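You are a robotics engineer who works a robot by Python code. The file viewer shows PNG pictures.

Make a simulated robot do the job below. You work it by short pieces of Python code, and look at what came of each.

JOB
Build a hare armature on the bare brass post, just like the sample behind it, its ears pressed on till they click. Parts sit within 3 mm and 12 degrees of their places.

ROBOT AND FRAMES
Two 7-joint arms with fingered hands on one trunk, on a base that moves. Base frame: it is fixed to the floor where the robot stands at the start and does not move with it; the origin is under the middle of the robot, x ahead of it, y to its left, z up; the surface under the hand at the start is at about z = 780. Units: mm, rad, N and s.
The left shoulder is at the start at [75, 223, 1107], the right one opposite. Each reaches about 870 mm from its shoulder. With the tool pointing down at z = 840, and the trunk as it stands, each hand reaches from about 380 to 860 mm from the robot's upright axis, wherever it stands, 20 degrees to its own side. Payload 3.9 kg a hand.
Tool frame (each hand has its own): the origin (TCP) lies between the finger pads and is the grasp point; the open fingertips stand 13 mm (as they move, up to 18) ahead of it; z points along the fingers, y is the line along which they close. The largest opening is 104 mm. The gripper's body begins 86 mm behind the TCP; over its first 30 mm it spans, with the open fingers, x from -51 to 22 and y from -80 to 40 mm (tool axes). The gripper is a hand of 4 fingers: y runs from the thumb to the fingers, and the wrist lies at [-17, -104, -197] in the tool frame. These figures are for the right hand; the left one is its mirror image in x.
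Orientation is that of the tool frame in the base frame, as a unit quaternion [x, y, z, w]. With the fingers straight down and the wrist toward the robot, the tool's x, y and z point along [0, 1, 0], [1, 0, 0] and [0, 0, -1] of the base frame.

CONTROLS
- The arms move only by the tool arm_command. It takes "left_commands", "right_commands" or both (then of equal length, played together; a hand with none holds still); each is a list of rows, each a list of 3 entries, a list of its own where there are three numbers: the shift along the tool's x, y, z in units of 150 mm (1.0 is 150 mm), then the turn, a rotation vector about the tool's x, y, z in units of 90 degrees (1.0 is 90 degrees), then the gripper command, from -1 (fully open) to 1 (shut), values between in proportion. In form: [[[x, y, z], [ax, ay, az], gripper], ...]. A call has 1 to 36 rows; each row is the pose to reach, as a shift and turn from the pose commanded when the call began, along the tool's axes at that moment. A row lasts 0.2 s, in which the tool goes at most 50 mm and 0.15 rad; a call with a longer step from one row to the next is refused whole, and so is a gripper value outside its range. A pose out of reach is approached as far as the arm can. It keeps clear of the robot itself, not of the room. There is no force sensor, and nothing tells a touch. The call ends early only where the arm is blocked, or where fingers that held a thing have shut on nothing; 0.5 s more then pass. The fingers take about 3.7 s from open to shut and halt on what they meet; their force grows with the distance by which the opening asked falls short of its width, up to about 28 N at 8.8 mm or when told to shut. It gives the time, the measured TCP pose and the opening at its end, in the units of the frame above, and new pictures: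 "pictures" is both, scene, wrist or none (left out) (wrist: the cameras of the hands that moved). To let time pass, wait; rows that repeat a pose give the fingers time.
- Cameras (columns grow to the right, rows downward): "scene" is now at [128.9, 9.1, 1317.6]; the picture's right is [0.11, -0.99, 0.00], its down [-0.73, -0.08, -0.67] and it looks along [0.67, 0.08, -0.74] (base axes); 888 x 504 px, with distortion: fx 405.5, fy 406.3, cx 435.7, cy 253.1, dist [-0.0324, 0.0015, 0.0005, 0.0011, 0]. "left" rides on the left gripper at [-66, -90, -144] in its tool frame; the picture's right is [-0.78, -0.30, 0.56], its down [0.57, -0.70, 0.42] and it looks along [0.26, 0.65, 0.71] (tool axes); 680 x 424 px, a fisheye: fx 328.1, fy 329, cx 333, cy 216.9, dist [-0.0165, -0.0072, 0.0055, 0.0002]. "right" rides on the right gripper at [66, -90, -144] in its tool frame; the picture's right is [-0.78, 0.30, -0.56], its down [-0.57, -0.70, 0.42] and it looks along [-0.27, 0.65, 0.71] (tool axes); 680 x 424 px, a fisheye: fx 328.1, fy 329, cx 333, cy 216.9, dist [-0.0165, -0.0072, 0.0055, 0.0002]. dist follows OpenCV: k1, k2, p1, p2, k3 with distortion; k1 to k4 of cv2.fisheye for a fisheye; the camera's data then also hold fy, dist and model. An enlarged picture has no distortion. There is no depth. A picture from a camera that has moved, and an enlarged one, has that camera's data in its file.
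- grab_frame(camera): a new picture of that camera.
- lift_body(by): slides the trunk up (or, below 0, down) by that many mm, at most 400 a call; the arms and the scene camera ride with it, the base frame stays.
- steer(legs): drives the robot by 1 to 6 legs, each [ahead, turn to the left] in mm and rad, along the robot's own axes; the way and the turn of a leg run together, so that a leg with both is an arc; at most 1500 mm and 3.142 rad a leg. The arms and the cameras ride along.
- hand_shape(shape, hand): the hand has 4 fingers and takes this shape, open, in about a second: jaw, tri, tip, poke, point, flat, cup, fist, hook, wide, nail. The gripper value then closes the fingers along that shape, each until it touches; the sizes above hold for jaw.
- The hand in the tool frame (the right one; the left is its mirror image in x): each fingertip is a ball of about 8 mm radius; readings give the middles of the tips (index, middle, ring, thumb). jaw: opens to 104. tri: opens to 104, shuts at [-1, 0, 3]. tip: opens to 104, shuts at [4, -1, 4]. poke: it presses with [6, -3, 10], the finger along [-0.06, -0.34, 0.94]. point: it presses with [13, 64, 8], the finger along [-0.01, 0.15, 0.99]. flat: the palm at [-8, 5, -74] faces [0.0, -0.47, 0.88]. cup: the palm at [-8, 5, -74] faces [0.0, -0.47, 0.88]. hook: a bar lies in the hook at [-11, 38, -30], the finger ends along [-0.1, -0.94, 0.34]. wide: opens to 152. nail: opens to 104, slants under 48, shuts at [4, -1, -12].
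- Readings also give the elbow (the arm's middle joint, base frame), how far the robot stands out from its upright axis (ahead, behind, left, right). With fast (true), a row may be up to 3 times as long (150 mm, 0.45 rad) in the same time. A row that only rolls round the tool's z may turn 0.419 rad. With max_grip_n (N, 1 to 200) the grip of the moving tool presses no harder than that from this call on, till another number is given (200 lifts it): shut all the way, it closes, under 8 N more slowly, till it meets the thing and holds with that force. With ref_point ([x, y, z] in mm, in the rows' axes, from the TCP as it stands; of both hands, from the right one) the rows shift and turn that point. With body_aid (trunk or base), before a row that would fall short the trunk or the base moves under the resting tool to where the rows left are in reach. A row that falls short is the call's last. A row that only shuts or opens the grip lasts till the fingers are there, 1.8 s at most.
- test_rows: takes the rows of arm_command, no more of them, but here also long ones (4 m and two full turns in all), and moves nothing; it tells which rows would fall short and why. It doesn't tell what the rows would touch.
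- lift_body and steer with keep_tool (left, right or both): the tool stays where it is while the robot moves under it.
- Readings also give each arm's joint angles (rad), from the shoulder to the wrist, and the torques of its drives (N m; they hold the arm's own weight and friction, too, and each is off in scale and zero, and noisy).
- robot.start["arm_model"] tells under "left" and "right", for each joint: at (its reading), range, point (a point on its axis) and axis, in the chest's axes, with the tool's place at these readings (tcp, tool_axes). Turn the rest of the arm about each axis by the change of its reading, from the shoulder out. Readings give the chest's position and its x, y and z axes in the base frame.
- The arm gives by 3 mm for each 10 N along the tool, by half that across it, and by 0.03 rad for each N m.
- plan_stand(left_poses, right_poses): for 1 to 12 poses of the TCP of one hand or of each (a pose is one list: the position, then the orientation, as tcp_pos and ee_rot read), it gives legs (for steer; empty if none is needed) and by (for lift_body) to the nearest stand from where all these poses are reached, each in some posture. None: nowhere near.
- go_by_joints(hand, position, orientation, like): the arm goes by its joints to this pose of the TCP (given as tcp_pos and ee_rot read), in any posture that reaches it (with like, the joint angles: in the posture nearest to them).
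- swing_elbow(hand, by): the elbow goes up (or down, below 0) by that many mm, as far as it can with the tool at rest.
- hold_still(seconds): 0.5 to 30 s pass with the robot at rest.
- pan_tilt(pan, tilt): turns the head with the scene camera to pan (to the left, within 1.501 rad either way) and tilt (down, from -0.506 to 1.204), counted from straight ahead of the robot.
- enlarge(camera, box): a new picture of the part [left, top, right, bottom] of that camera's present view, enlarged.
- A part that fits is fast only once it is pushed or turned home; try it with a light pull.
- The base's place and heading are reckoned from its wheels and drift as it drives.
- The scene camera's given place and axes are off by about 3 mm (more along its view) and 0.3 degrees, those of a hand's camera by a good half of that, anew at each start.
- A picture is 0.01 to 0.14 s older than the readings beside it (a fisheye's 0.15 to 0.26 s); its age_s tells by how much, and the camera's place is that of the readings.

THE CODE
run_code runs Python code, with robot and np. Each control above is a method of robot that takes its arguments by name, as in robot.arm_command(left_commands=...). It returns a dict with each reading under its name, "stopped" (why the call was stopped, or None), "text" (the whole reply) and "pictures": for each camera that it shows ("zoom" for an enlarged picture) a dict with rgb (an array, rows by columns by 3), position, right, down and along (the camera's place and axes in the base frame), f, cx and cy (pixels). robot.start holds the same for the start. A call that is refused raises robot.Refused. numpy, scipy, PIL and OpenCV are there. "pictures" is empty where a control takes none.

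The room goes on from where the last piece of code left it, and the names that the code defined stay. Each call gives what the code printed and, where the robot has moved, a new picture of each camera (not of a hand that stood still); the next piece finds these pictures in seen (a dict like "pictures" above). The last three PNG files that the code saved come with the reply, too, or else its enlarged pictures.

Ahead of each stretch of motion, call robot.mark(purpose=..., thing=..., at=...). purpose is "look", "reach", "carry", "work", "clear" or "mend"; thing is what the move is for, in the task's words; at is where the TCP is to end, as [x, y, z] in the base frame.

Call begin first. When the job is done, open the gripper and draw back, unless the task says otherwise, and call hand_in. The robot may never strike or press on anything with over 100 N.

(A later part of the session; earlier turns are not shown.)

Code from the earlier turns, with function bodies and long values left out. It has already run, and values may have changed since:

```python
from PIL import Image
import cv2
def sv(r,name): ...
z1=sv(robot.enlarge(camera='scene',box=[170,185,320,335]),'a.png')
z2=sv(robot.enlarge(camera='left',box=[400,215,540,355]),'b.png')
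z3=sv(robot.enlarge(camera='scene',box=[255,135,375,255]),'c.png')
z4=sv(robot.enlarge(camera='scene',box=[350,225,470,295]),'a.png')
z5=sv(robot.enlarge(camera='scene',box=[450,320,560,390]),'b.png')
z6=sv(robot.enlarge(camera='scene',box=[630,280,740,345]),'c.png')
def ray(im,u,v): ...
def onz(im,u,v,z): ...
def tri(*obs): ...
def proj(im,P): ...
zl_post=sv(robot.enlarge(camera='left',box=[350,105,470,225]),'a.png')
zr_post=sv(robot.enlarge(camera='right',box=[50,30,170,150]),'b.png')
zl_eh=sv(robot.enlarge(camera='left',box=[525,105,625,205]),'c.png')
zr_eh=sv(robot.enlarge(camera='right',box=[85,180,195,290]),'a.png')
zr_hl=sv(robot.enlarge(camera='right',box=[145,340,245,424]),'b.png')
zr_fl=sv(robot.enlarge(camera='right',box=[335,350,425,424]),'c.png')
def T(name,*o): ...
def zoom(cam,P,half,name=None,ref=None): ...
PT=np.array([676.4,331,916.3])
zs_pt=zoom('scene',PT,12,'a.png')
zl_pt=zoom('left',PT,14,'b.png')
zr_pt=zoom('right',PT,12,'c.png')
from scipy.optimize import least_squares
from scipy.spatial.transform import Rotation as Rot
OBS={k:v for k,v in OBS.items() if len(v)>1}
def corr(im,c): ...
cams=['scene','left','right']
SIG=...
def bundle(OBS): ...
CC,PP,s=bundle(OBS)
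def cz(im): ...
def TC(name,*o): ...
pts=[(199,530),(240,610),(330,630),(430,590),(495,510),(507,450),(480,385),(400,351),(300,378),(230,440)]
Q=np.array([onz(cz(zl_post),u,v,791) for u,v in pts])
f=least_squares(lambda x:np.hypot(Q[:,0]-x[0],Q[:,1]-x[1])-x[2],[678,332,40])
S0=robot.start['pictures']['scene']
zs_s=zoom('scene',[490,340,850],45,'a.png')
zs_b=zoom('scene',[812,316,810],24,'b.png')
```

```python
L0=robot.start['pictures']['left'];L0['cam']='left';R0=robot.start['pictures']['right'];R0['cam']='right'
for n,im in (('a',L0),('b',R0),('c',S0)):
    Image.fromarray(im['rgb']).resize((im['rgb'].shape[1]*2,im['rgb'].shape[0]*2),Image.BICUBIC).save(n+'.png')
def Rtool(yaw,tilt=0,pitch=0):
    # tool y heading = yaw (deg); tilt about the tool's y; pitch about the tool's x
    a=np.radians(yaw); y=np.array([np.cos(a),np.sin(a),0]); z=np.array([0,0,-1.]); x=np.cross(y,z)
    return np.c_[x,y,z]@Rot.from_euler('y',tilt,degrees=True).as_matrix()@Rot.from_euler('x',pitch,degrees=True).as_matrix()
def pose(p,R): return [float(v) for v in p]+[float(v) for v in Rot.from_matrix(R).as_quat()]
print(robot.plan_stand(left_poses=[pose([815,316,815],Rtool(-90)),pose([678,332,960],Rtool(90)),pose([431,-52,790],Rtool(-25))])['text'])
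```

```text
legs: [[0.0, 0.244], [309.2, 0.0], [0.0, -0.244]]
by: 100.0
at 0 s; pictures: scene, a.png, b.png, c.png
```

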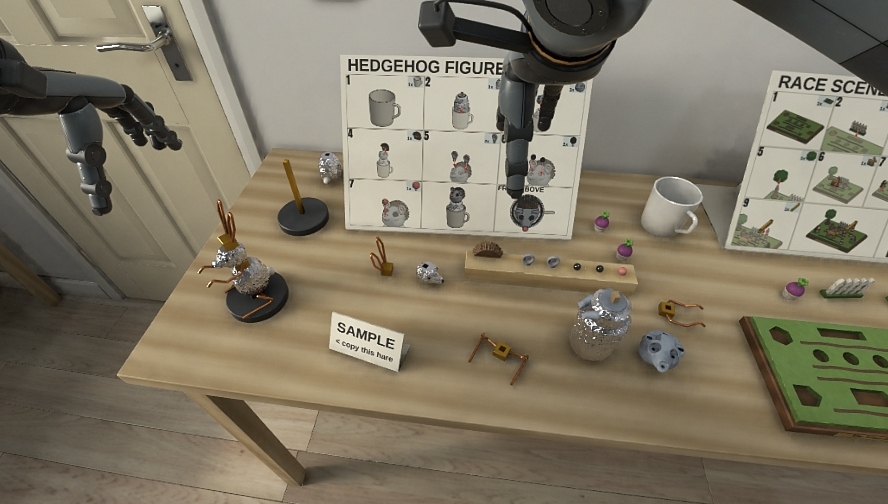

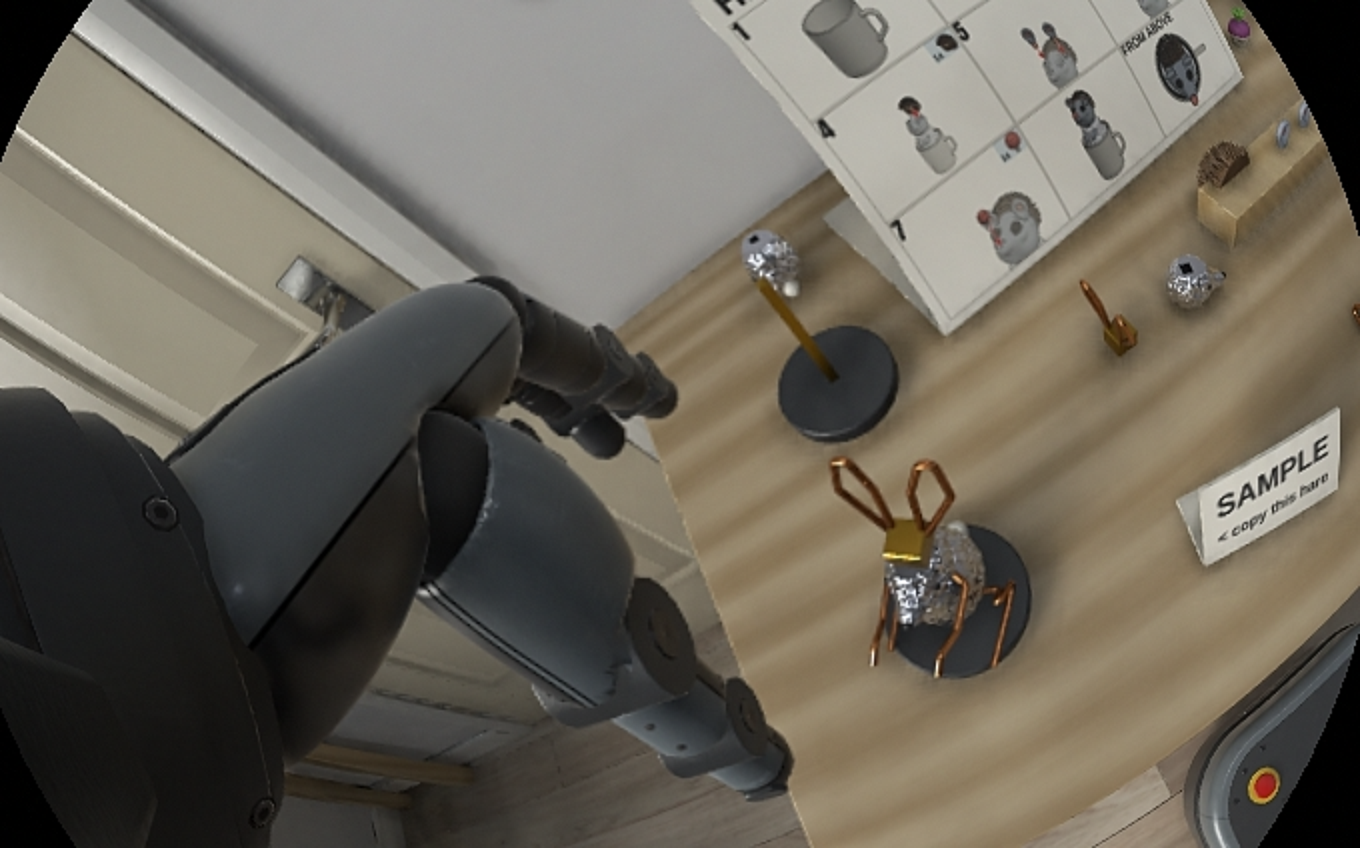

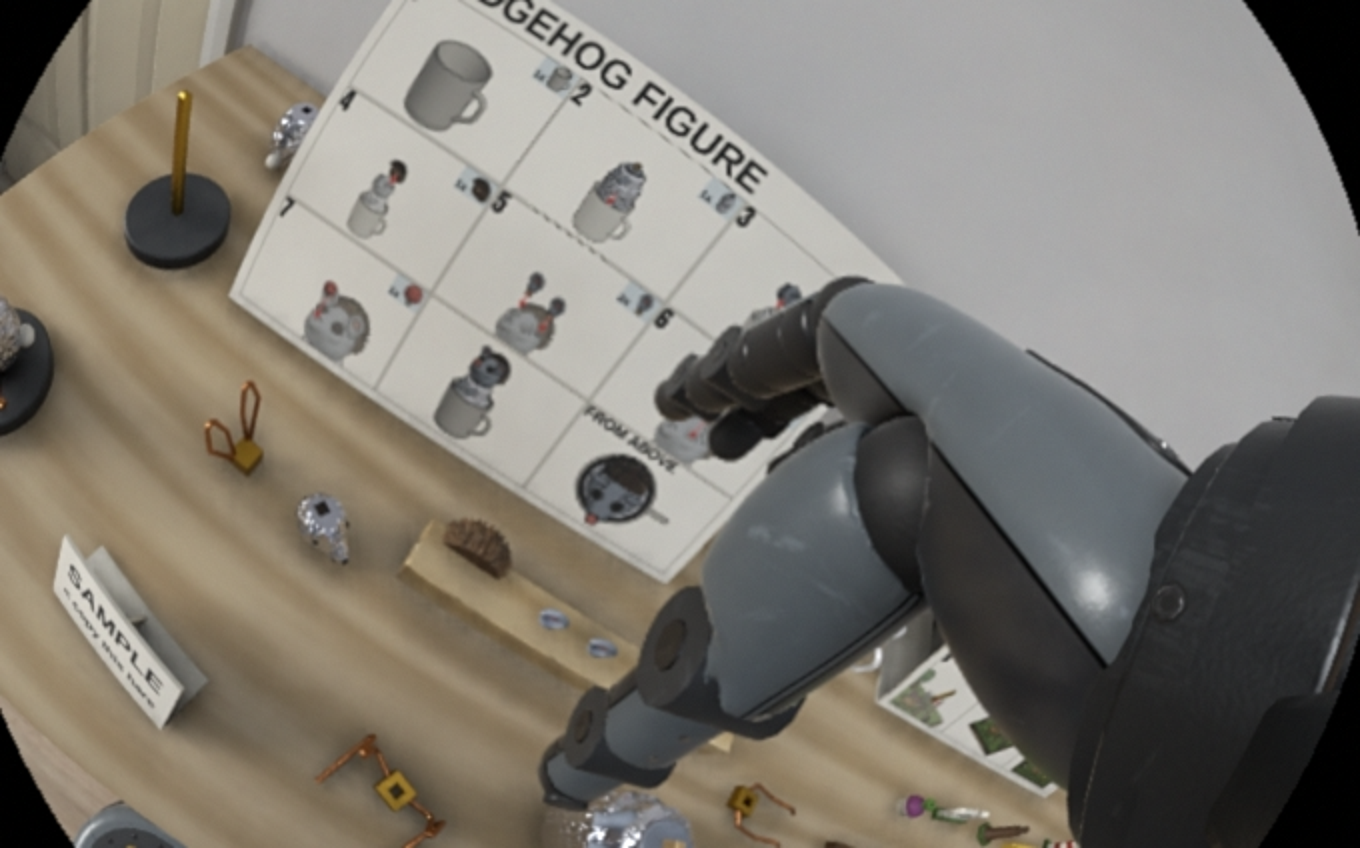

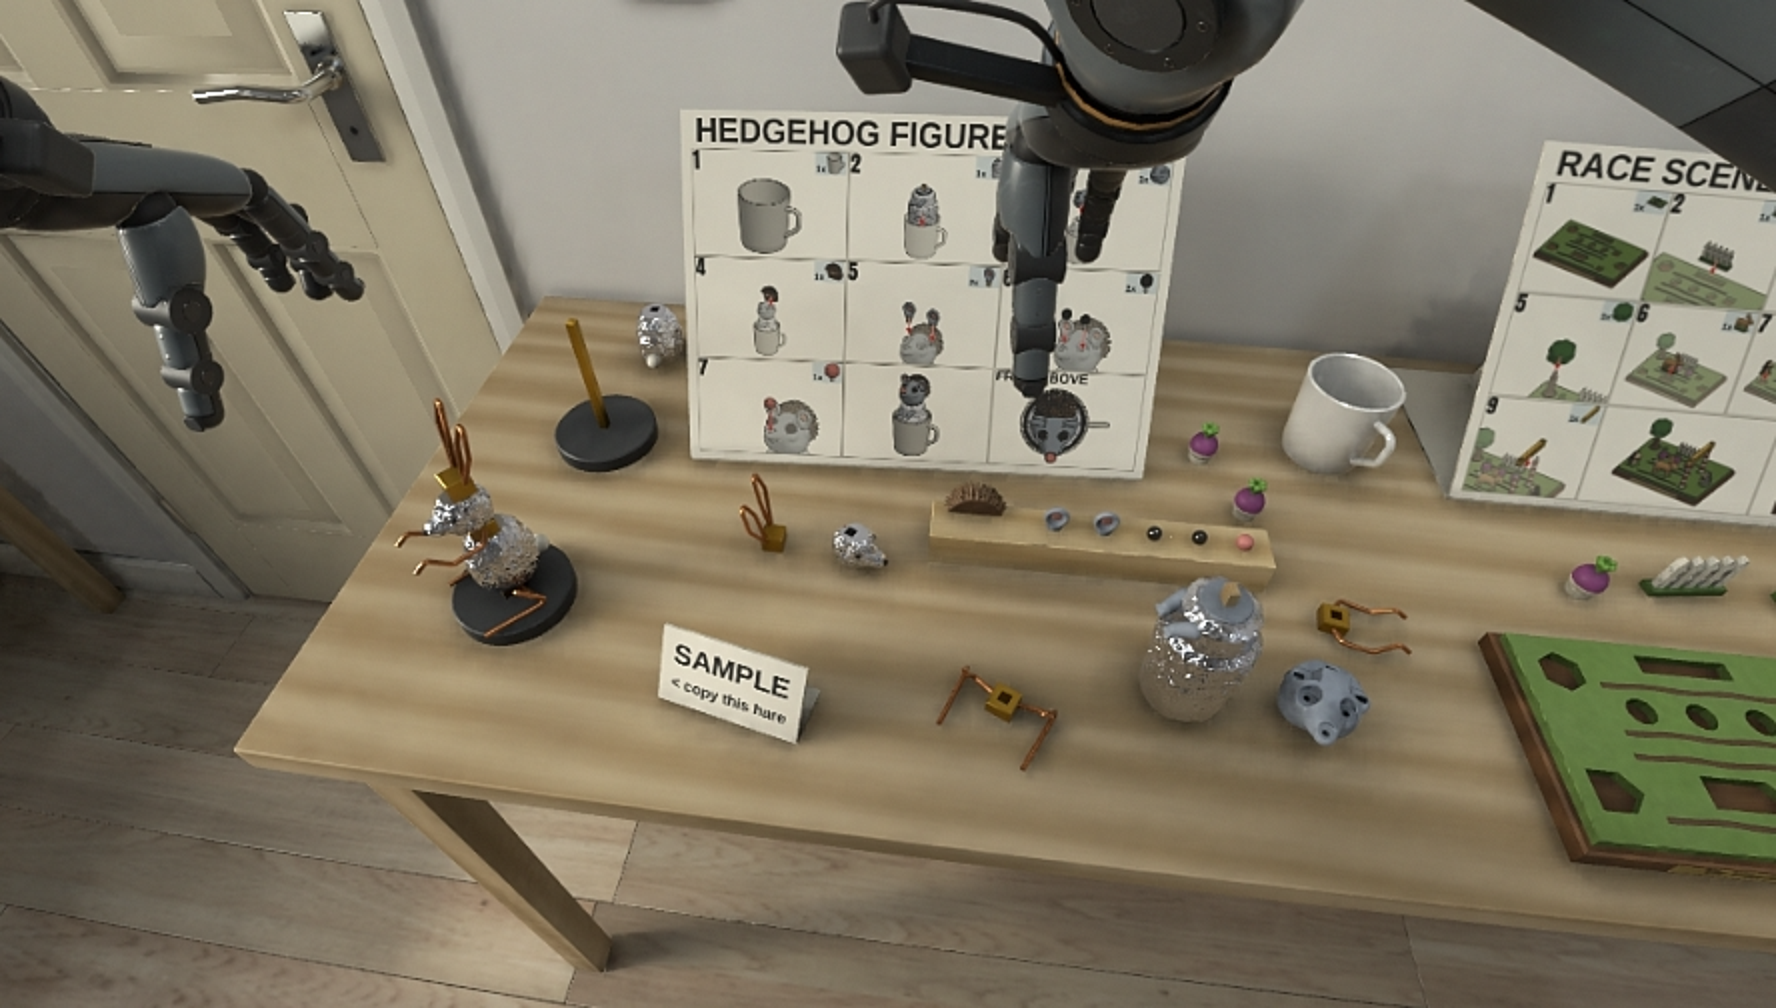

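```python
c7=TC('card 7 corner',(z3,587,184),(zl_post,516,66),(zr_post,572,457))
c4=TC('card 4 corner',(S0,692/2,256/2),(L0,808/2,121/2),(R0,349/2,84/2))
c0=PP['card corner']; d=(c4-c0)/np.linalg.norm(c4-c0); print('slope',d)
for L in (280,300,320,340): print(L,c0+d*L,proj(cz(S0),c0+d*L))
TC('card BR',(S0,1143/2,477/2),(L0,1243/2,77/2),(R0,666/2,581/2))
print('leg foot',onz(cz(S0),607/2,970/2,0),onz(cz(S0),610/2,935/2,0))
print('door bottom',onz(cz(S0),250/2,597/2,0),onz(cz(S0),20/2,565/2,0))
TC('door plate top',(S0,310/2,12/2),(L0,290/2,272/2))
TC('sample card TL',(S0,665/2,625/2),(L0,1200/2,487/2),(R0,65/2,537/2))
TC('sample card TR',(S0,808/2,666/2),(L0,1338/2,408/2),(R0,183/2,688/2))
TC('hedge body top',(S0,1230/2,590/2),(R0,645/2,840/2))
TC('strip corner',(S0,931/2,533/2),(L0,1236/2,211/2),(R0,406/2,561/2))
for z in (200,250,300,350): print(z,onz(cz(L0),1190/2,780/2,z),onz(cz(L0),1350/2,622/2,z),onz(cz(L0),1195/2,845/2,z),onz(cz(R0),110/2,803/2,z),onz(cz(R0),185/2,845/2,z))
```

```text
card 7 corner [702.8  235.53 866.59] [0.31, 0.23, 0.46]
card 4 corner [748.04 238.57 943.38] [1.86, 2.0, 0.92]
slope [ 0.49 -0.02  0.87]
280 [ 795.27  236.35 1026.32] [[347.44  68.38]]
300 [ 805.17  235.89 1043.69] [[347.65  55.5 ]]
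320 [ 815.07  235.43 1061.07] [[347.86  42.43]]
340 [ 824.96  234.96 1078.44] [[348.09  29.15]]
card BR [ 676.6  -177.74  783.75] [1.1, 1.24, 1.38]
leg foot [369.82 429.02   0.  ] [416.23 439.66   0.  ]
door bottom [ 931.99 1378.42    0.  ] [ 948.85 1945.66    0.  ]
door plate top [ 957.91  672.29 1068.86] [0.53, 0.53]
sample card TL [437.27 193.06 836.72] [1.19, 1.69, 0.69]
sample card TR [413.98  86.95 837.18] [0.5, 0.78, 0.32]
hedge body top [ 460.74 -175.16  895.05] [8.75, 8.75]
strip corner [561.17  12.16 817.9 ] [1.93, 1.92, 1.49]
200 [212.99 198.67 200.  ] [ 232.14 -128.67  200.  ] [122.79 231.72 200.  ] [191.89 191.03 200.  ] [206.06  69.52 200.  ]
250 [221.06 205.14 250.  ] [ 239.25 -105.71  250.  ] [135.4  236.52 250.  ] [202.95 183.32 250.  ] [216.43  67.8  250.  ]
300 [229.13 211.6  300.  ] [246.35 -82.76 300.  ] [148.02 241.31 300.  ] [214.02 175.61 300.  ] [226.8   66.07 300.  ]
350 [237.2  218.06 350.  ] [253.45 -59.8  350.  ] [160.63 246.11 350.  ] [225.09 167.9  350.  ] [237.17  64.35 350.  ]
at 0 s; pictures: none, as the robot has not moved
```

```python
robot.mark(purpose='reach',thing='hind legs',at=[431,-52,792])
r=robot.hand_shape(shape='tip',hand='right'); print(r['text']); last=r
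t=robot.test_rows(right_commands=[[[0,-0.3,1.0],[0,0,0],0]]); print(t.keys()); print(t['text'])
zz=sv(robot.enlarge(camera='scene',box=[430,20,620,210]),'a.png')
```

```text
time_s: 0.9
left_tcp_pos: [461.8, 391.6, 1048.8]
left_ee_rot: [0.707, 0.707, 0.0, 0.0]
left_finger_gap: 103.9
left_shape: jaw
left_fingertips: [[-11.7, 59.3, 2.1], [10.6, 60.9, 3.4], [35.5, 59.6, 0.1], [0.4, -60.1, 0.6]]
left_joint angles: [0.232, 0.97, 0.461, 2.29, 1.091, -1.904, 0.431]
left_joint torques: [8.02, 10.03, 5.75, 1.88, -0.7, 0.68, 0.06]
left_elbow: [153.6, 466.3, 967.2]
right_tcp_pos: [504.2, -30.9, 1072.2]
right_ee_rot: [0.707, 0.707, -0.001, 0.0]
right_finger_gap: 98.4
right_shape: tip
right_fingertips: [[11.7, 58.1, 2.7], [-11.3, -2.6, -41.8], [-30.7, -7.7, -51.1], [0.4, -60.0, 1.4]]
right_joint angles: [1.531, 0.983, -0.894, 1.878, -1.901, 1.684, -1.993]
right_joint torques: [13.8, 3.72, 8.14, -2.41, 0.09, -0.37, 0.08]
right_elbow: [330.7, -370.5, 1182.8]
trunk travel left (down, up): [-559.0, 381.0]
robot x, y, heading: [1.9, 3.9, 0.003]
stands out: [572.0, 235.0, 544.0, 442.0]
chest position: [-0.2, -0.7, 1105.1]
chest axes: [[1.0, 0.0, -0.0001], [0.0, 1.0, -0.0001], [0.0001, 0.0001, 1.0]]
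head pan, tilt: [0.113, 0.831]
dict_keys(['stopped', 'text', 'every row is in reach', 'right fingertips at the last pose, as now bent (base frame)', 'pictures'])
every row is in reach
right fingertips at the last pose, as now bent (base frame): [[517.0, -19.0, 921.0], [456.0, -42.0, 965.0], [452.0, -61.0, 975.0], [399.0, -31.0, 923.0]]
at 1 s; pictures: scene, right, a.png
```

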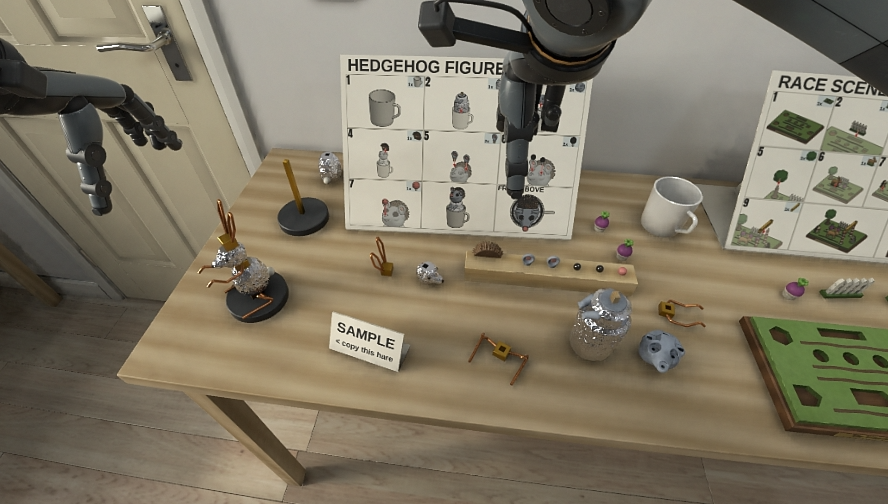

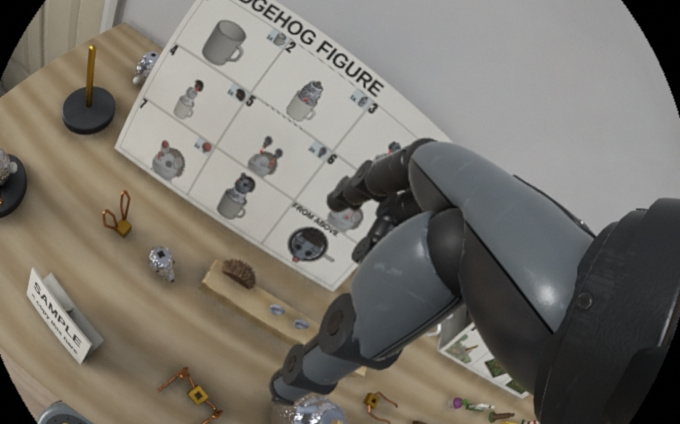

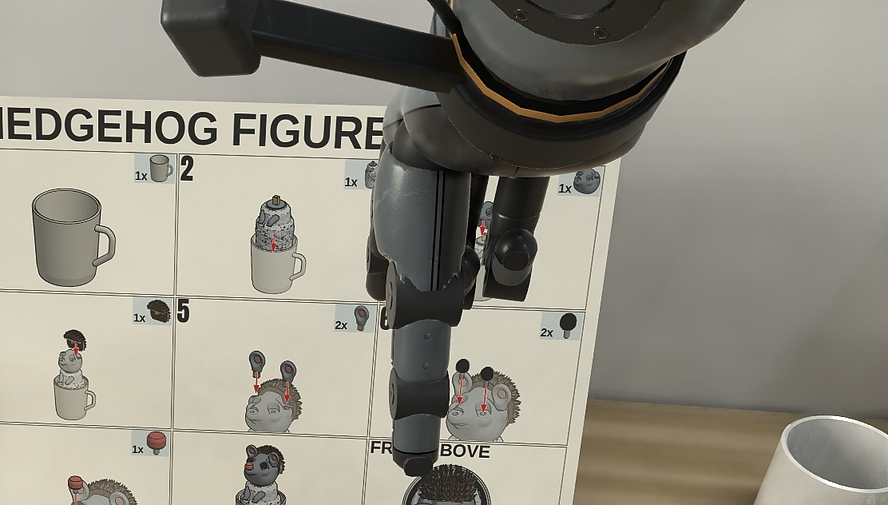

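```python
AM=robot.start['arm_model']
def rod(a,t):
    K=np.array([[0,-a[2],a[1]],[a[2],0,-a[0]],[-a[1],a[0],0]]); return np.eye(3)+np.sin(t)*K+(1-np.cos(t))*K@K
AMn={h:{k:np.array(v,float) for k,v in AM[h].items()} for h in AM}
def fk(h,q):
    m=AMn[h];R=np.eye(3);t=np.zeros(3);pts=[];ax=[]
    for i in range(7):
        p=m['point'][i];a=m['axis'][i]/np.linalg.norm(m['axis'][i])
        pts.append(R@p+t);ax.append(R@a)
        Ri=rod(a,q[i]-m['at'][i]); t=R@(p-Ri@p)+t; R=R@Ri
    return R@m['tcp']+t,R@m['tool_axes'].T,np.array(pts),np.array(ax)
def ik(h,p,R,q0,stand,it=60):
    x,y,th,z=stand; Rb=rod([0,0,1],th); pc=Rb.T@(np.array(p)-[x,y,z]); Rc=Rb.T@R
    q=np.array(q0,float); lo,hi=AMn[h]['range'].T
    for k in range(it):
        pp,RR,pts,ax=fk(h,q); e=np.r_[(pc-pp)/300,Rot.from_matrix(Rc@RR.T).as_rotvec()]
        if np.linalg.norm(e)<1e-3: break
        J=np.r_[np.cross(ax,pp-pts).T/300,ax.T]
        dq=J.T@np.linalg.solve(J@J.T+1e-3*np.eye(6),e)
        bad=((q<=lo+.031)&(dq<0))|((q>=hi-.031)&(dq>0))
        if bad.any():
            J[:,bad]=0; dq=J.T@np.linalg.solve(J@J.T+1e-3*np.eye(6),e)
        dq*=min(1,.4/np.abs(dq).max()); q=np.clip(q+dq,lo+.03,hi-.03)
    return q,np.linalg.norm(e),pts@Rb.T+[x,y,z]
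rng=np.random.default_rng(0)
def sols(h,p,R,stand,n=25):
    lo,hi=AMn[h]['range'].T; out=[]
    for i in range(n):
        q0=np.clip(AMn[h]['at']+rng.normal(size=7)*[.7,.6,1,.3,1,.2,1.5],lo,hi)
        q,e,pts=ik(h,p,R,q0,stand)
        if e<2e-3 and q[5]*AMn[h]['at'][5]>0: out.append((min((q-lo).min(),(hi-q).min()),q,pts))
    out.sort(key=lambda s:-s[0]); return out
print(Rtool(0,25)[:,2],Rtool(0,25)[:,0])
jobs=[('HL place top','right',[678,332,935],Rtool(-1,25)),('HL place bot','right',[678,332,807],Rtool(-1,25)),
('body pick','left',[815,316,815],Rtool(-90)),('body pick2','left',[815,316,815],Rtool(-105)),('body pl','left',[678,332,960],Rtool(88)),('body plb','left',[678,332,840],Rtool(88)),
('FL pick','right',[533,-312,792],Rtool(77,20)),('FL pl','right',[678,332,935],Rtool(-1,20)),
('head pick','left',[560,77,797],Rtool(-26)),('head pl','left',[678,332,935],Rtool(-91)),('ears pick','left',[565,145,795],Rtool(-3,-20)),
('head pickR','right',[560,77,797],Rtool(154)),('head plR','right',[678,332,935],Rtool(89)),('ears pickR','right',[565,145,795],Rtool(87))]
for stand in ([180,4,0,1105],[210,4,0,1105],[170,-30,-.35,1105]):
    print(stand)
    for n,h,p,R in jobs:
        s=sols(h,p,R,stand,14)
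        print('  ',n,len(s),*( (round(s[0][0],2),s[0][1],'elbow',s[0][2][3].round(),'wrist',s[0][2][5].round()) if s else ()))
```

```text
[ 0.    0.42 -0.91] [0.   0.91 0.42]
[180, 4, 0, 1105]
   HL place top 13 0.47 [ 1.9   0.07 -1.5   1.12 -1.92  0.99 -1.33] elbow [ 529.  -94. 1190.] wrist [ 572.  236. 1106.]
   HL place bot 14 0.34 [ 1.5  -0.07 -1.39  1.04 -2.37  1.   -1.33] elbow [ 530.  -92. 1072.] wrist [572. 236. 978.]
   body pick 7 0.49 [ 0.94  0.91 -0.68  1.04  1.82 -1.52 -1.39] elbow [ 480.  406. 1037.] wrist [ 832.  420. 1012.]
   body pick2 9 0.31 [ 1.41  0.85 -1.66  0.67  2.56 -1.5  -1.87] elbow [ 529.  354. 1117.] wrist [ 858.  413. 1012.]
   body pl 10 0.11 [ 1.55  1.5  -1.5   2.22  1.39 -1.9   2.52] elbow [ 403.  468. 1200.] wrist [ 658.  228. 1157.]
   body plb 3 0.05 [ 0.84  1.29 -1.05  2.15  0.98 -1.96  2.52] elbow [ 409.  475. 1074.] wrist [ 658.  228. 1037.]
   FL pick 3 0.5 [ 1.33  1.76 -2.07  1.82 -0.54  1.01  1.52] elbow [ 322. -495. 1178.] wrist [ 590. -432.  971.]
   FL pl 12 0.42 [ 1.96  0.02 -1.54  1.04 -1.81  1.03 -1.41] elbow [ 518.  -77. 1199.] wrist [ 572.  251. 1114.]
   head pick 11 0.1 [-0.46 -0.3  -0.65  2.41 -0.33 -1.51 -0.32] elbow [160. 119. 849.] wrist [473. 138. 994.]
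   head pl 11 0.24 [ 0.43  1.13 -0.    1.79  1.87 -1.76 -1.01] elbow [ 368.  478. 1011.] wrist [ 697.  436. 1132.]
   ears pick 3 0.05 [-1.1   2.37  0.34  2.42 -0.32 -0.52  2.69] elbow [ 376.  449. 1229.] wrist [465. 233. 974.]
   head pickR 6 0.8 [ 1.52  0.54 -1.77  1.46 -0.76  1.14  1.31] elbow [ 558. -257. 1117.] wrist [661.  46. 994.]
   head plR 0
   ears pickR 2 0.1 [ 1.13  0.58 -1.29  1.72 -1.76  0.85  2.91] elbow [ 531. -298. 1023.] wrist [576.  40. 992.]
[210, 4, 0, 1105]
   HL place top 12 0.48 [ 1.86  0.08 -1.42  1.23 -2.02  1.09 -1.26] elbow [ 563.  -99. 1182.] wrist [ 572.  236. 1106.]
   HL place bot 14 0.34 [ 1.44 -0.06 -1.35  1.16 -2.47  1.1  -1.29] elbow [ 560.  -99. 1058.] wrist [572. 235. 978.]
   body pick 8 0.5 [ 0.79  0.98 -0.57  1.26  1.79 -1.51 -1.3 ] elbow [ 479.  431. 1021.] wrist [ 832.  420. 1012.]
   body pick2 10 0.28 [ 0.87  0.86 -0.52  1.09  1.71 -1.73 -1.55] elbow [ 506.  401. 1017.] wrist [ 858.  413. 1012.]
   body pl 9 0.05 [-0.56  2.51  0.58  2.21  1.75 -1.47  2.51] elbow [ 388.  395. 1312.] wrist [ 658.  228. 1157.]
   body plb 12 0.09 [ 0.3  -0.31  0.16  1.91 -1.05 -1.88  1.05] elbow [386. 137. 848.] wrist [ 658.  228. 1037.]
   FL pick 1 0.68 [-0.21  1.65 -0.36  1.83 -0.82  1.16  1.73] elbow [ 288. -509. 1115.] wrist [ 590. -432.  971.]
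   FL pl 13 0.43 [ 1.97  0.03 -1.52  1.14 -1.85  1.08 -1.33] elbow [ 548.  -79. 1204.] wrist [ 572.  251. 1114.]
   head pick 6 0.04 [-0.66 -0.36 -0.77  2.47 -0.42 -1.44 -0.41] elbow [151.  95. 877.] wrist [473. 138. 994.]
code12:24: RuntimeWarning: divide by zero encountered in scalar divide
  dq*=min(1,.4/np.abs(dq).max()); q=np.clip(q+dq,lo+.03,hi-.03)
   head pl 11 0.55 [ 0.39  1.53 -0.2   1.89  2.19 -1.46 -1.13] elbow [ 353.  510. 1107.] wrist [ 697.  436. 1132.]
   ears pick 5 0.03 [-0.92  2.5   0.12  2.48 -0.5  -0.58  2.96] elbow [ 419.  421. 1260.] wrist [465. 233. 974.]
   head pickR 4 0.59 [ 1.7   0.54 -1.97  1.61 -0.55  0.97  1.24] elbow [ 587. -245. 1163.] wrist [661.  46. 994.]
   head plR 3 0.4 [ 1.71 -0.   -1.39  0.78 -1.11  0.93  2.57] elbow [ 564.  -90. 1133.] wrist [ 693.  227. 1132.]
   ears pickR 4 0.25 [ 0.6   0.32 -0.82  1.82 -2.2   1.31  2.75] elbow [ 471. -270.  886.] wrist [576.  40. 992.]
[170, -30, -0.35, 1105]
   HL place top 0
   HL place bot 0
   body pick 10 0.48 [ 0.31  1.31 -0.17  1.2   1.95 -1.53 -1.45] elbow [ 483.  384. 1043.] wrist [ 832.  420. 1012.]
   body pick2 12 0.46 [ 0.91  1.47 -1.15  1.01  2.4  -1.51 -1.85] elbow [ 528.  357. 1116.] wrist [ 858.  413. 1012.]
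   body pl 11 0.12 [ 1.    2.21 -1.16  2.4   1.42 -1.67  2.39] elbow [ 365.  404. 1244.] wrist [ 658.  228. 1157.]
   body plb 12 0.21 [-0.94  1.78  0.51  2.25  1.11 -1.62  2.54] elbow [ 398.  425. 1171.] wrist [ 658.  228. 1037.]
   FL pick 3 0.75 [ 1.34  1.16 -1.82  1.58 -0.63  1.07  1.74] elbow [ 299. -531. 1127.] wrist [ 590. -432.  971.]
   FL pl 0
   head pick 0
   head pl 10 0.27 [-0.48  1.27  0.79  1.8   2.04 -1.73 -1.18] elbow [ 354.  438. 1049.] wrist [ 697.  436. 1132.]
   ears pick 0
   head pickR 8 0.28 [ 1.54 -0.12 -1.65  0.83 -0.81  1.43  1.17] elbow [ 464. -224. 1073.] wrist [661.  46. 994.]
   head plR 0
   ears pickR 2 0.4 [ 1.37  0.04 -1.44  1.25 -1.46  0.8   2.6 ] elbow [ 460. -278. 1043.] wrist [576.  40. 992.]
at 1 s; pictures: none, as the robot has not moved
```

```python
import warnings; warnings.filterwarnings('ignore')
jobs=[('HL top','right',[678,332,935],Rtool(-1,25)),('HL bot','right',[678,332,807],Rtool(-1,25)),
('body pick0','right',[815,316,815],Rtool(0)),('body pick-30','right',[815,316,815],Rtool(-30)),('body pl178','right',[678,332,960],Rtool(178)),('body plb178','right',[678,332,840],Rtool(178)),
('body pl148','right',[678,332,960],Rtool(148)),('body plb148','right',[678,332,840],Rtool(148)),
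('FL pick','right',[533,-312,792],Rtool(77,15)),('FL pl','right',[678,332,935],Rtool(-1,15)),
('head pickR','right',[560,77,797],Rtool(154)),('head plR','right',[678,332,935],Rtool(89)),('ears pickR fb','right',[565,145,795],Rtool(87)),('ears pickR side','right',[565,145,795],Rtool(177,-20)),('ears plR side','right',[678,332,930],Rtool(89,-20))]
for stand in ([180,100,.5,1150],[180,150,.7,1150]):
    print(stand)
    for n,h,p,R in jobs:
        s=sols(h,p,R,stand,20)
        print('  ',n,len(s),*( (round(s[0][0],2),s[0][1],'elbow',s[0][2][3].round(),'wrist',s[0][2][5].round()) if s else ()))
```

```text
[180, 100, 0.5, 1150]
   HL top 14 0.53 [ 2.06  0.9  -2.03  1.98 -2.08  0.92 -0.72] elbow [ 612.  -27. 1323.] wrist [ 572.  236. 1106.]
   HL bot 18 0.43 [ 1.7   0.75 -1.97  1.86 -2.43  0.98 -0.54] elbow [ 644.    6. 1224.] wrist [572. 236. 978.]
   body pick0 16 0.79 [ 1.52  0.71 -1.72  1.28 -2.07  1.1  -1.52] elbow [ 649.    5. 1177.] wrist [ 711.  299. 1012.]
   body pick-30 18 0.61 [ 1.51  0.53 -1.69  1.02 -1.97  1.4  -1.2 ] elbow [ 635.   55. 1159.] wrist [ 716.  354. 1012.]
   body pl178 4 0.31 [ 1.52  0.62 -1.51  0.93 -0.81  1.7   1.11] elbow [ 643.   32. 1174.] wrist [ 783.  345. 1157.]
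   body plb178 3 0.38 [ 1.29  0.49 -1.4   0.78 -1.03  1.63  1.01] elbow [ 631.   44. 1099.] wrist [ 783.  345. 1037.]
   body pl148 4 0.7 [ 1.69  0.84 -1.87  1.26 -0.46  1.22  1.42] elbow [ 646.  -20. 1232.] wrist [ 775.  291. 1157.]
   body plb148 3 0.84 [ 1.36  0.73 -1.65  1.12 -0.72  1.17  1.4 ] elbow [ 651.  -14. 1135.] wrist [ 775.  291. 1037.]
   FL pick 1 0.16 [-0.78  0.6   0.89  1.49 -1.58  1.85  1.47] elbow [ 260. -296.  991.] wrist [ 575. -429.  977.]
   FL pl 17 0.63 [ 1.99  0.87 -1.92  1.88 -1.94  1.07 -0.97] elbow [ 619.  -16. 1308.] wrist [ 572.  267. 1120.]
   head pickR 5 0.56 [ 0.27  1.31 -0.7   1.95 -1.31  1.32  1.4 ] elbow [ 541. -265. 1069.] wrist [661.  46. 994.]
   head plR 2 0.13 [ 1.12  1.02 -1.07  1.65 -1.53  0.94  2.87] elbow [ 645. -112. 1127.] wrist [ 693.  227. 1132.]
   ears pickR fb 18 0.21 [ 1.77  1.39 -2.36  2.23 -2.08  0.13 -2.74] elbow [ 609. -177. 1255.] wrist [576.  40. 992.]
   ears pickR side 1 0.62 [ 0.64  1.31 -1.13  1.89 -1.12  1.14  0.86] elbow [ 585. -227. 1093.] wrist [667.  88. 985.]
   ears plR side 19 0.07 [ 2.5   0.51 -2.5   1.95 -2.77  0.11 -1.24] elbow [ 511.   65. 1403.] wrist [ 625.  228. 1120.]
[180, 150, 0.7, 1150]
   HL top 18 0.22 [ 2.17  1.36 -2.27  2.29 -2.23  0.97 -0.69] elbow [ 628.  -24. 1324.] wrist [ 572.  236. 1106.]
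   HL bot 19 0.27 [ 1.82  1.05 -2.26  2.16 -2.6   1.   -0.29] elbow [ 664.   65. 1263.] wrist [572. 236. 978.]
   body pick0 18 0.58 [ 1.17  1.21 -1.39  1.67 -2.28  1.22 -1.51] elbow [ 675.  -11. 1155.] wrist [ 711.  299. 1012.]
   body pick-30 16 0.6 [ 1.43  1.03 -1.71  1.47 -2.03  1.41 -1.06] elbow [ 679.   59. 1183.] wrist [ 716.  354. 1012.]
   body pl178 6 0.46 [ 1.49  1.18 -1.64  1.41 -0.73  1.55  1.13] elbow [ 676.   23. 1211.] wrist [ 783.  345. 1157.]
   body plb178 9 0.54 [ 1.53  1.03 -2.02  1.35 -0.57  1.28  0.89] elbow [ 678.   60. 1198.] wrist [ 783.  345. 1037.]
   body pl148 6 0.49 [ 0.86  1.15 -0.76  1.53 -1.12  1.52  1.74] elbow [ 666.  -30. 1105.] wrist [ 775.  291. 1157.]
   body plb148 2 0.92 [ 1.24  1.23 -1.65  1.51 -0.73  1.06  1.38] elbow [ 675.  -12. 1164.] wrist [ 775.  291. 1037.]
   FL pick 3 0.05 [2.92 1.92 1.25 1.39 0.68 1.36 0.21] elbow [ 543. -194. 1237.] wrist [ 575. -429.  977.]
   FL pl 19 0.29 [ 1.89  1.38 -1.91  2.22 -2.09  1.19 -0.97] elbow [ 647.  -24. 1286.] wrist [ 572.  267. 1120.]
   head pickR 6 0.46 [-0.64  1.33  0.08  2.05 -1.3   1.34  1.23] elbow [ 498. -236. 1099.] wrist [661.  46. 994.]
   head plR 1 0.17 [ 0.37  1.1  -0.24  1.92 -1.73  1.23  2.83] elbow [ 620.  -94. 1038.] wrist [ 693.  227. 1132.]
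   ears pickR fb 4 0.23 [-0.89  1.26  0.21  2.28 -1.65  0.63  2.42] elbow [ 453. -257. 1110.] wrist [576.  40. 992.]
   ears pickR side 3 0.4 [ 0.65  1.81 -1.46  2.12 -0.8   0.89  0.49] elbow [ 592. -165. 1206.] wrist [667.  88. 985.]
   ears plR side 17 0.15 [ 2.18  1.47 -2.36  2.15 -1.87  0.42 -2.85] elbow [ 624.  -54. 1314.] wrist [ 625.  228. 1120.]
at 1 s; pictures: none, as the robot has not moved
```

```python
def enh(z,lo,hi):
    g=cv2.GaussianBlur(z['rgb'],(0,0),1.0).astype(float); return np.clip((g-lo)/(hi-lo)*255,0,255).astype(np.uint8)
a=zoom('left',[678,332,795],42);a['cam']='left'; b=zoom('left',[486,344,795],48);b['cam']='left'
Image.fromarray(np.hstack([enh(a,15,90),enh(b,15,90)])).save('a.png')
c=zoom('scene',[678,332,790],24);c['cam']='scene'; d_=zoom('scene',[486,344,790],30);d_['cam']='scene'
Image.fromarray(np.vstack([enh(c,15,110),enh(d_,15,110)])).save('b.png')
def circ(im,pts,z):
    Q=np.array([onz(cz(im),u,v,z) for u,v in pts])
    f=least_squares(lambda x:np.hypot(Q[:,0]-x[0],Q[:,1]-x[1])-x[2],[*Q.mean(0)[:2],40]);print(f.x,f.fun)
circ(zl_post,pts,795)
circ(z2,[(350,212),(420,240),(470,295),(497,370),(485,440),(440,490),(350,514),(270,500),(210,460)],795)
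```

```text
[678.38 332.46  46.57] [ 0.36  0.68 -0.09 -0.58 -0.34  0.14  0.53  0.52 -0.68 -0.54]
[485.5  343.35  47.53] [ 0.21  0.15 -0.83 -0.07  0.71  0.52 -0.79 -0.24  0.35]
at 1 s; pictures: a.png, b.png
```

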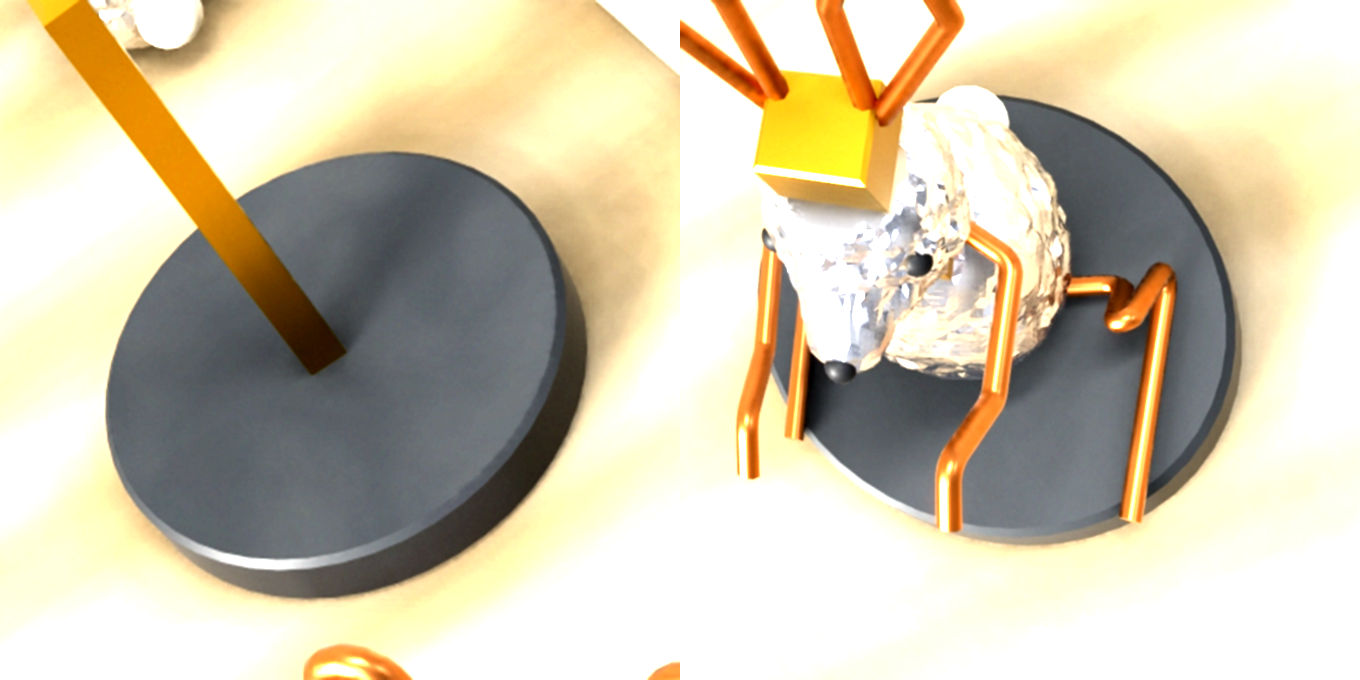

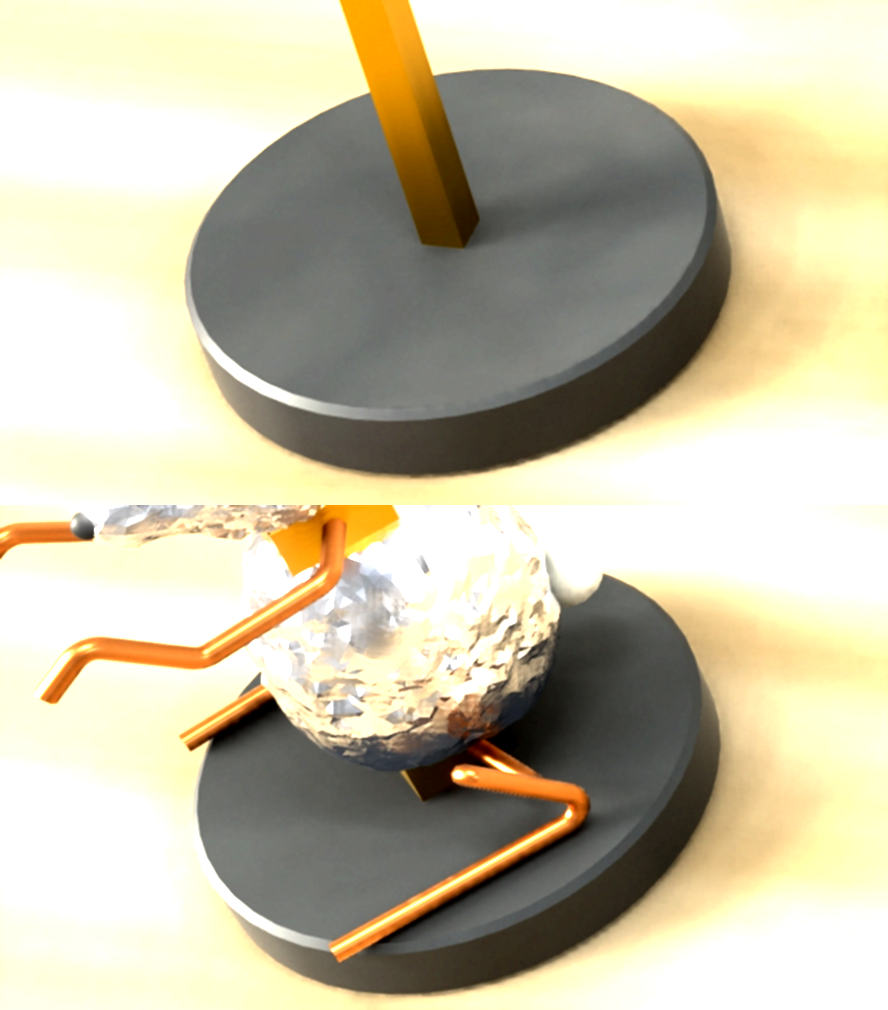

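```python
def TP(h,r=None):
    r=r or last
    return np.array(r[h+'_tcp_pos'],float),Rot.from_quat(r[h+'_ee_rot']).as_matrix()
print(last['right_ee_rot'],type(last['right_ee_rot']))
zz=robot.enlarge(camera='scene',box=[0,40,260,225])['pictures']['zoom'];zz['cam']='scene'
p,R=TP('left'); img=zz['rgb'].copy(); zc=cz(zz)
for y in range(-100,81,20):
    for z in range(-140,21,20):
        u,v=proj(zc,p+R@[0,y,z])[0]; cv2.circle(img,(int(u),int(v)),2,(255,0,0) if y and z else (0,255,0),-1)
Image.fromarray(img).save('a.png')
```

```text
[0.707, 0.707, -0.001, 0.0] <class 'list'>
at 1 s; pictures: a.png
```

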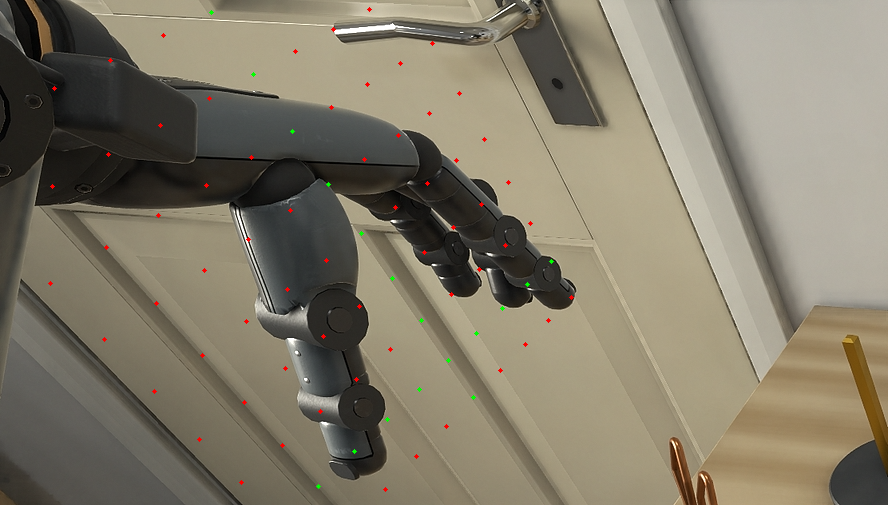

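```python
from scipy.interpolate import PchipInterpolator
from scipy.spatial.transform import Slerp
for z in (815,830,845): print(z,onz(cz(S0),1142/2,660/2,z),onz(cz(S0),1256/2,675/2,z))
def gval(op): return float(np.clip(1-op/52.,-1,1))
def plan(h,wps,v=32,w=0.11,nmin=2,start=None):
    """smooth path through waypoints [(p,R),..]; v mm per row, w rad per row at most"""
    p0,R0=start or TP(h); Ps=np.array([p0]+[np.array(p,float) for p,_ in wps]); Rs=Rot.from_matrix([R0]+[R for _,R in wps])
    seg=[max(np.linalg.norm(Ps[i+1]-Ps[i])/v,(Rs[i].inv()*Rs[i+1]).magnitude()/w,1e-3) for i in range(len(wps))]
    s=np.r_[0,np.cumsum(seg)]; f=PchipInterpolator(s,Ps); sl=Slerp(s,Rs)
    ss=np.linspace(0,s[-1],600); ss[-1]=s[-1]; P=f(ss); Q=sl(ss)
    c=np.r_[0,np.cumsum(np.maximum(np.maximum(np.linalg.norm(np.diff(P,axis=0),axis=1)/v,(Q[:-1].inv()*Q[1:]).magnitude()/w),1e-9))]
    n=max(nmin,int(np.ceil(c[-1]+ (2.0 if c[-1]>2 else 1))))
    k=np.arange(n)+.5; sp=np.minimum(1,np.minimum(k,n-k)/2.); u=np.cumsum(sp)/sp.sum()
    sq=np.clip(np.interp(u*c[-1],c,ss),0,s[-1])
    return [(f(t),sl(t).as_matrix()) for t in sq]
def rows(h,path,g):
    p0,R0=TP(h); gs=g if np.ndim(g) else [g]*len(path)
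    return [[(R0.T@(p-p0)/150).tolist(),(Rot.from_matrix(R0.T@R).as_rotvec()/(np.pi/2)).tolist(),float(gg)] for (p,R),gg in zip(path,gs)]
def rep(h,r=None):
    r=r or last
    print(h,'t',r['time_s'],'stopped',r['stopped'],'tcp',r[h+'_tcp_pos'],r[h+'_ee_rot'],'gap',r[h+'_finger_gap'],'\n  tips',r[h+'_fingertips'],'\n  q',r[h+'_joint angles'],'elbow',r[h+'_elbow'],'\n  tq',r[h+'_joint torques'])
def run(h,path,g,**kw):
    global last
    last=robot.arm_command(**{h+'_commands':rows(h,path,g)},**kw); rep(h)
    p,R=TP(h); print('  err',p-path[-1][0],np.degrees(Rot.from_matrix(R@path[-1][1].T).as_rotvec()))
    return last
def test(h,path): print(len(path),robot.test_rows(**{h+'_commands':rows(h,path,0)})['text'])
def gframe(idx,th):
    idx=np.array(idx,float);th=np.array(th,float); y=(idx-th)/np.linalg.norm(idx-th); x=np.cross(y,[0,0,1]);x/=np.linalg.norm(x)
    return (idx+th)/2,np.c_[x,y,np.cross(x,y)]
def tool_for(c,RG,G):
    R=RG@G[1].T; return np.array(c,float)-R@G[0],R
Gr=gframe([8,18,4],[0,-19,3])
HL=np.mean([PP['HL h%d'%i] for i in (1,2,3,4)],0); dv=PP['HL toe1']-PP['HL toe2']; print(HL,np.degrees(np.arctan2(dv[1],dv[0]))-90)
pre=tool_for([HL[0],HL[1],835],Rtool(-25,25),Gr); print(pre)
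path=plan('right',[(pre[0]+[8,0,70],pre[1]),pre]); test('right',path)
def stand_now():
    c=last['chest position'];a=last['chest axes'][0]; return [c[0],c[1],np.arctan2(a[1],a[0]),c[2]]
def sim(h,path,q=None,stand=None,every=4):
    q=np.array(last[h+'_joint angles']) if q is None else q
    for i,(p,R) in enumerate(path):
        q,e,pts=ik(h,p,R,q,stand or stand_now())
        if i%every==every-1 or i==len(path)-1 or e>3e-3: print(i,q,round(e,3),'elb',pts[3].round(),'wr',pts[5].round())
    return q
q=sim('right',path)
```

```text
815 [ 459.04 -146.85  815.  ] [ 455.27 -226.4   815.  ]
830 [ 449.26 -142.17  830.  ] [ 445.61 -219.35  830.  ]
845 [ 439.49 -137.48  845.  ] [ 435.95 -212.29  845.  ]
[431.45 -51.63 791.36] -24.98997102656658
(array([428.88, -56.08, 836.47]), array([[ 0.56,  0.8 ,  0.2 ],
       [ 0.71, -0.6 ,  0.37],
       [ 0.42, -0.07, -0.91]]))
12 every row is in reach
right fingertips at the last pose, as now bent (base frame): [[483.0, -81.0, 837.0], [412.0, -77.0, 871.0], [396.0, -92.0, 872.0], [381.0, -20.0, 841.0]]
3 [ 1.38  1.08 -0.89  2.13 -1.98  1.66 -1.56] 0.0 elb [ 311. -404. 1155.] wr [ 355.  -68. 1207.]
7 [ 1.17  1.1  -0.98  2.36 -2.24  1.65 -0.99] 0.0 elb [ 297. -422. 1105.] wr [ 310.  -79. 1102.]
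11 [ 1.03  1.04 -1.15  2.37 -2.51  1.59 -0.84] 0.0 elb [ 292. -420. 1061.] wr [ 296.  -79. 1014.]
at 1 s; pictures: scene
```

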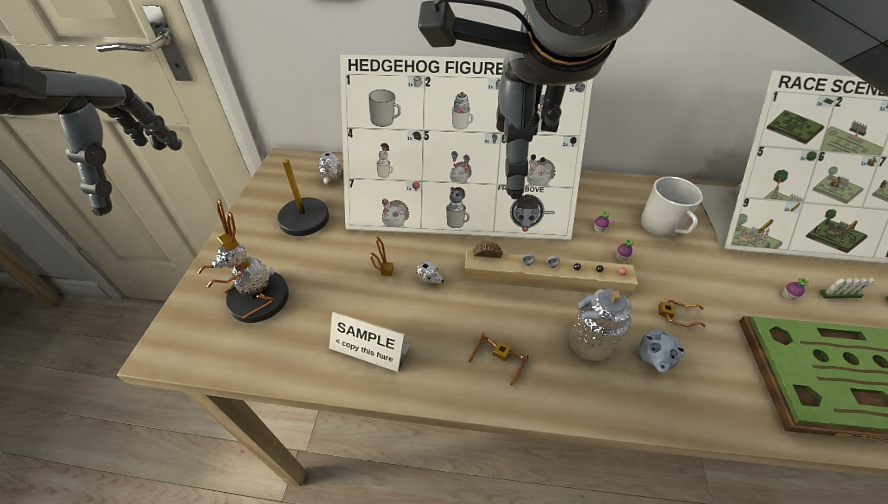

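```python
TILT=24
pre=tool_for([HL[0],HL[1],822],Rtool(-25,TILT),Gr)
path=plan('right',[(pre[0]+[8,3,80],pre[1]),pre],v=28)
robot.mark(purpose='reach',thing='hind legs',at=[429,-56,791])
run('right',path,gval(36),max_grip_n=8)
def Z(cam,P,half,name=None):
    z=zoom(cam,P,half,name); z['cam']=cam; return z
zr1=Z('right',HL,70,'a.png'); zs1=Z('scene',HL+[0,-40,30],60,'b.png')
```

```text
right t 3.8 stopped None tcp [430.7, -55.3, 825.7] [0.877, 0.433, 0.17, -0.121] gap 35.7 
  tips [[8.9, 25.1, 4.2], [-11.4, -3.7, -46.7], [-30.0, -6.9, -54.1], [0.4, -26.7, 3.2]] 
  q [1.03, 1.025, -1.187, 2.342, -2.534, 1.58, -0.841] elbow [292.0, -416.9, 1058.3] 
  tq [10.78, 3.85, 7.36, 1.69, 0.04, -0.06, 0.02]
  err [1.81 0.75 2.15] [0.11 0.11 0.11]
at 4 s; pictures: scene, right, a.png, b.png
```

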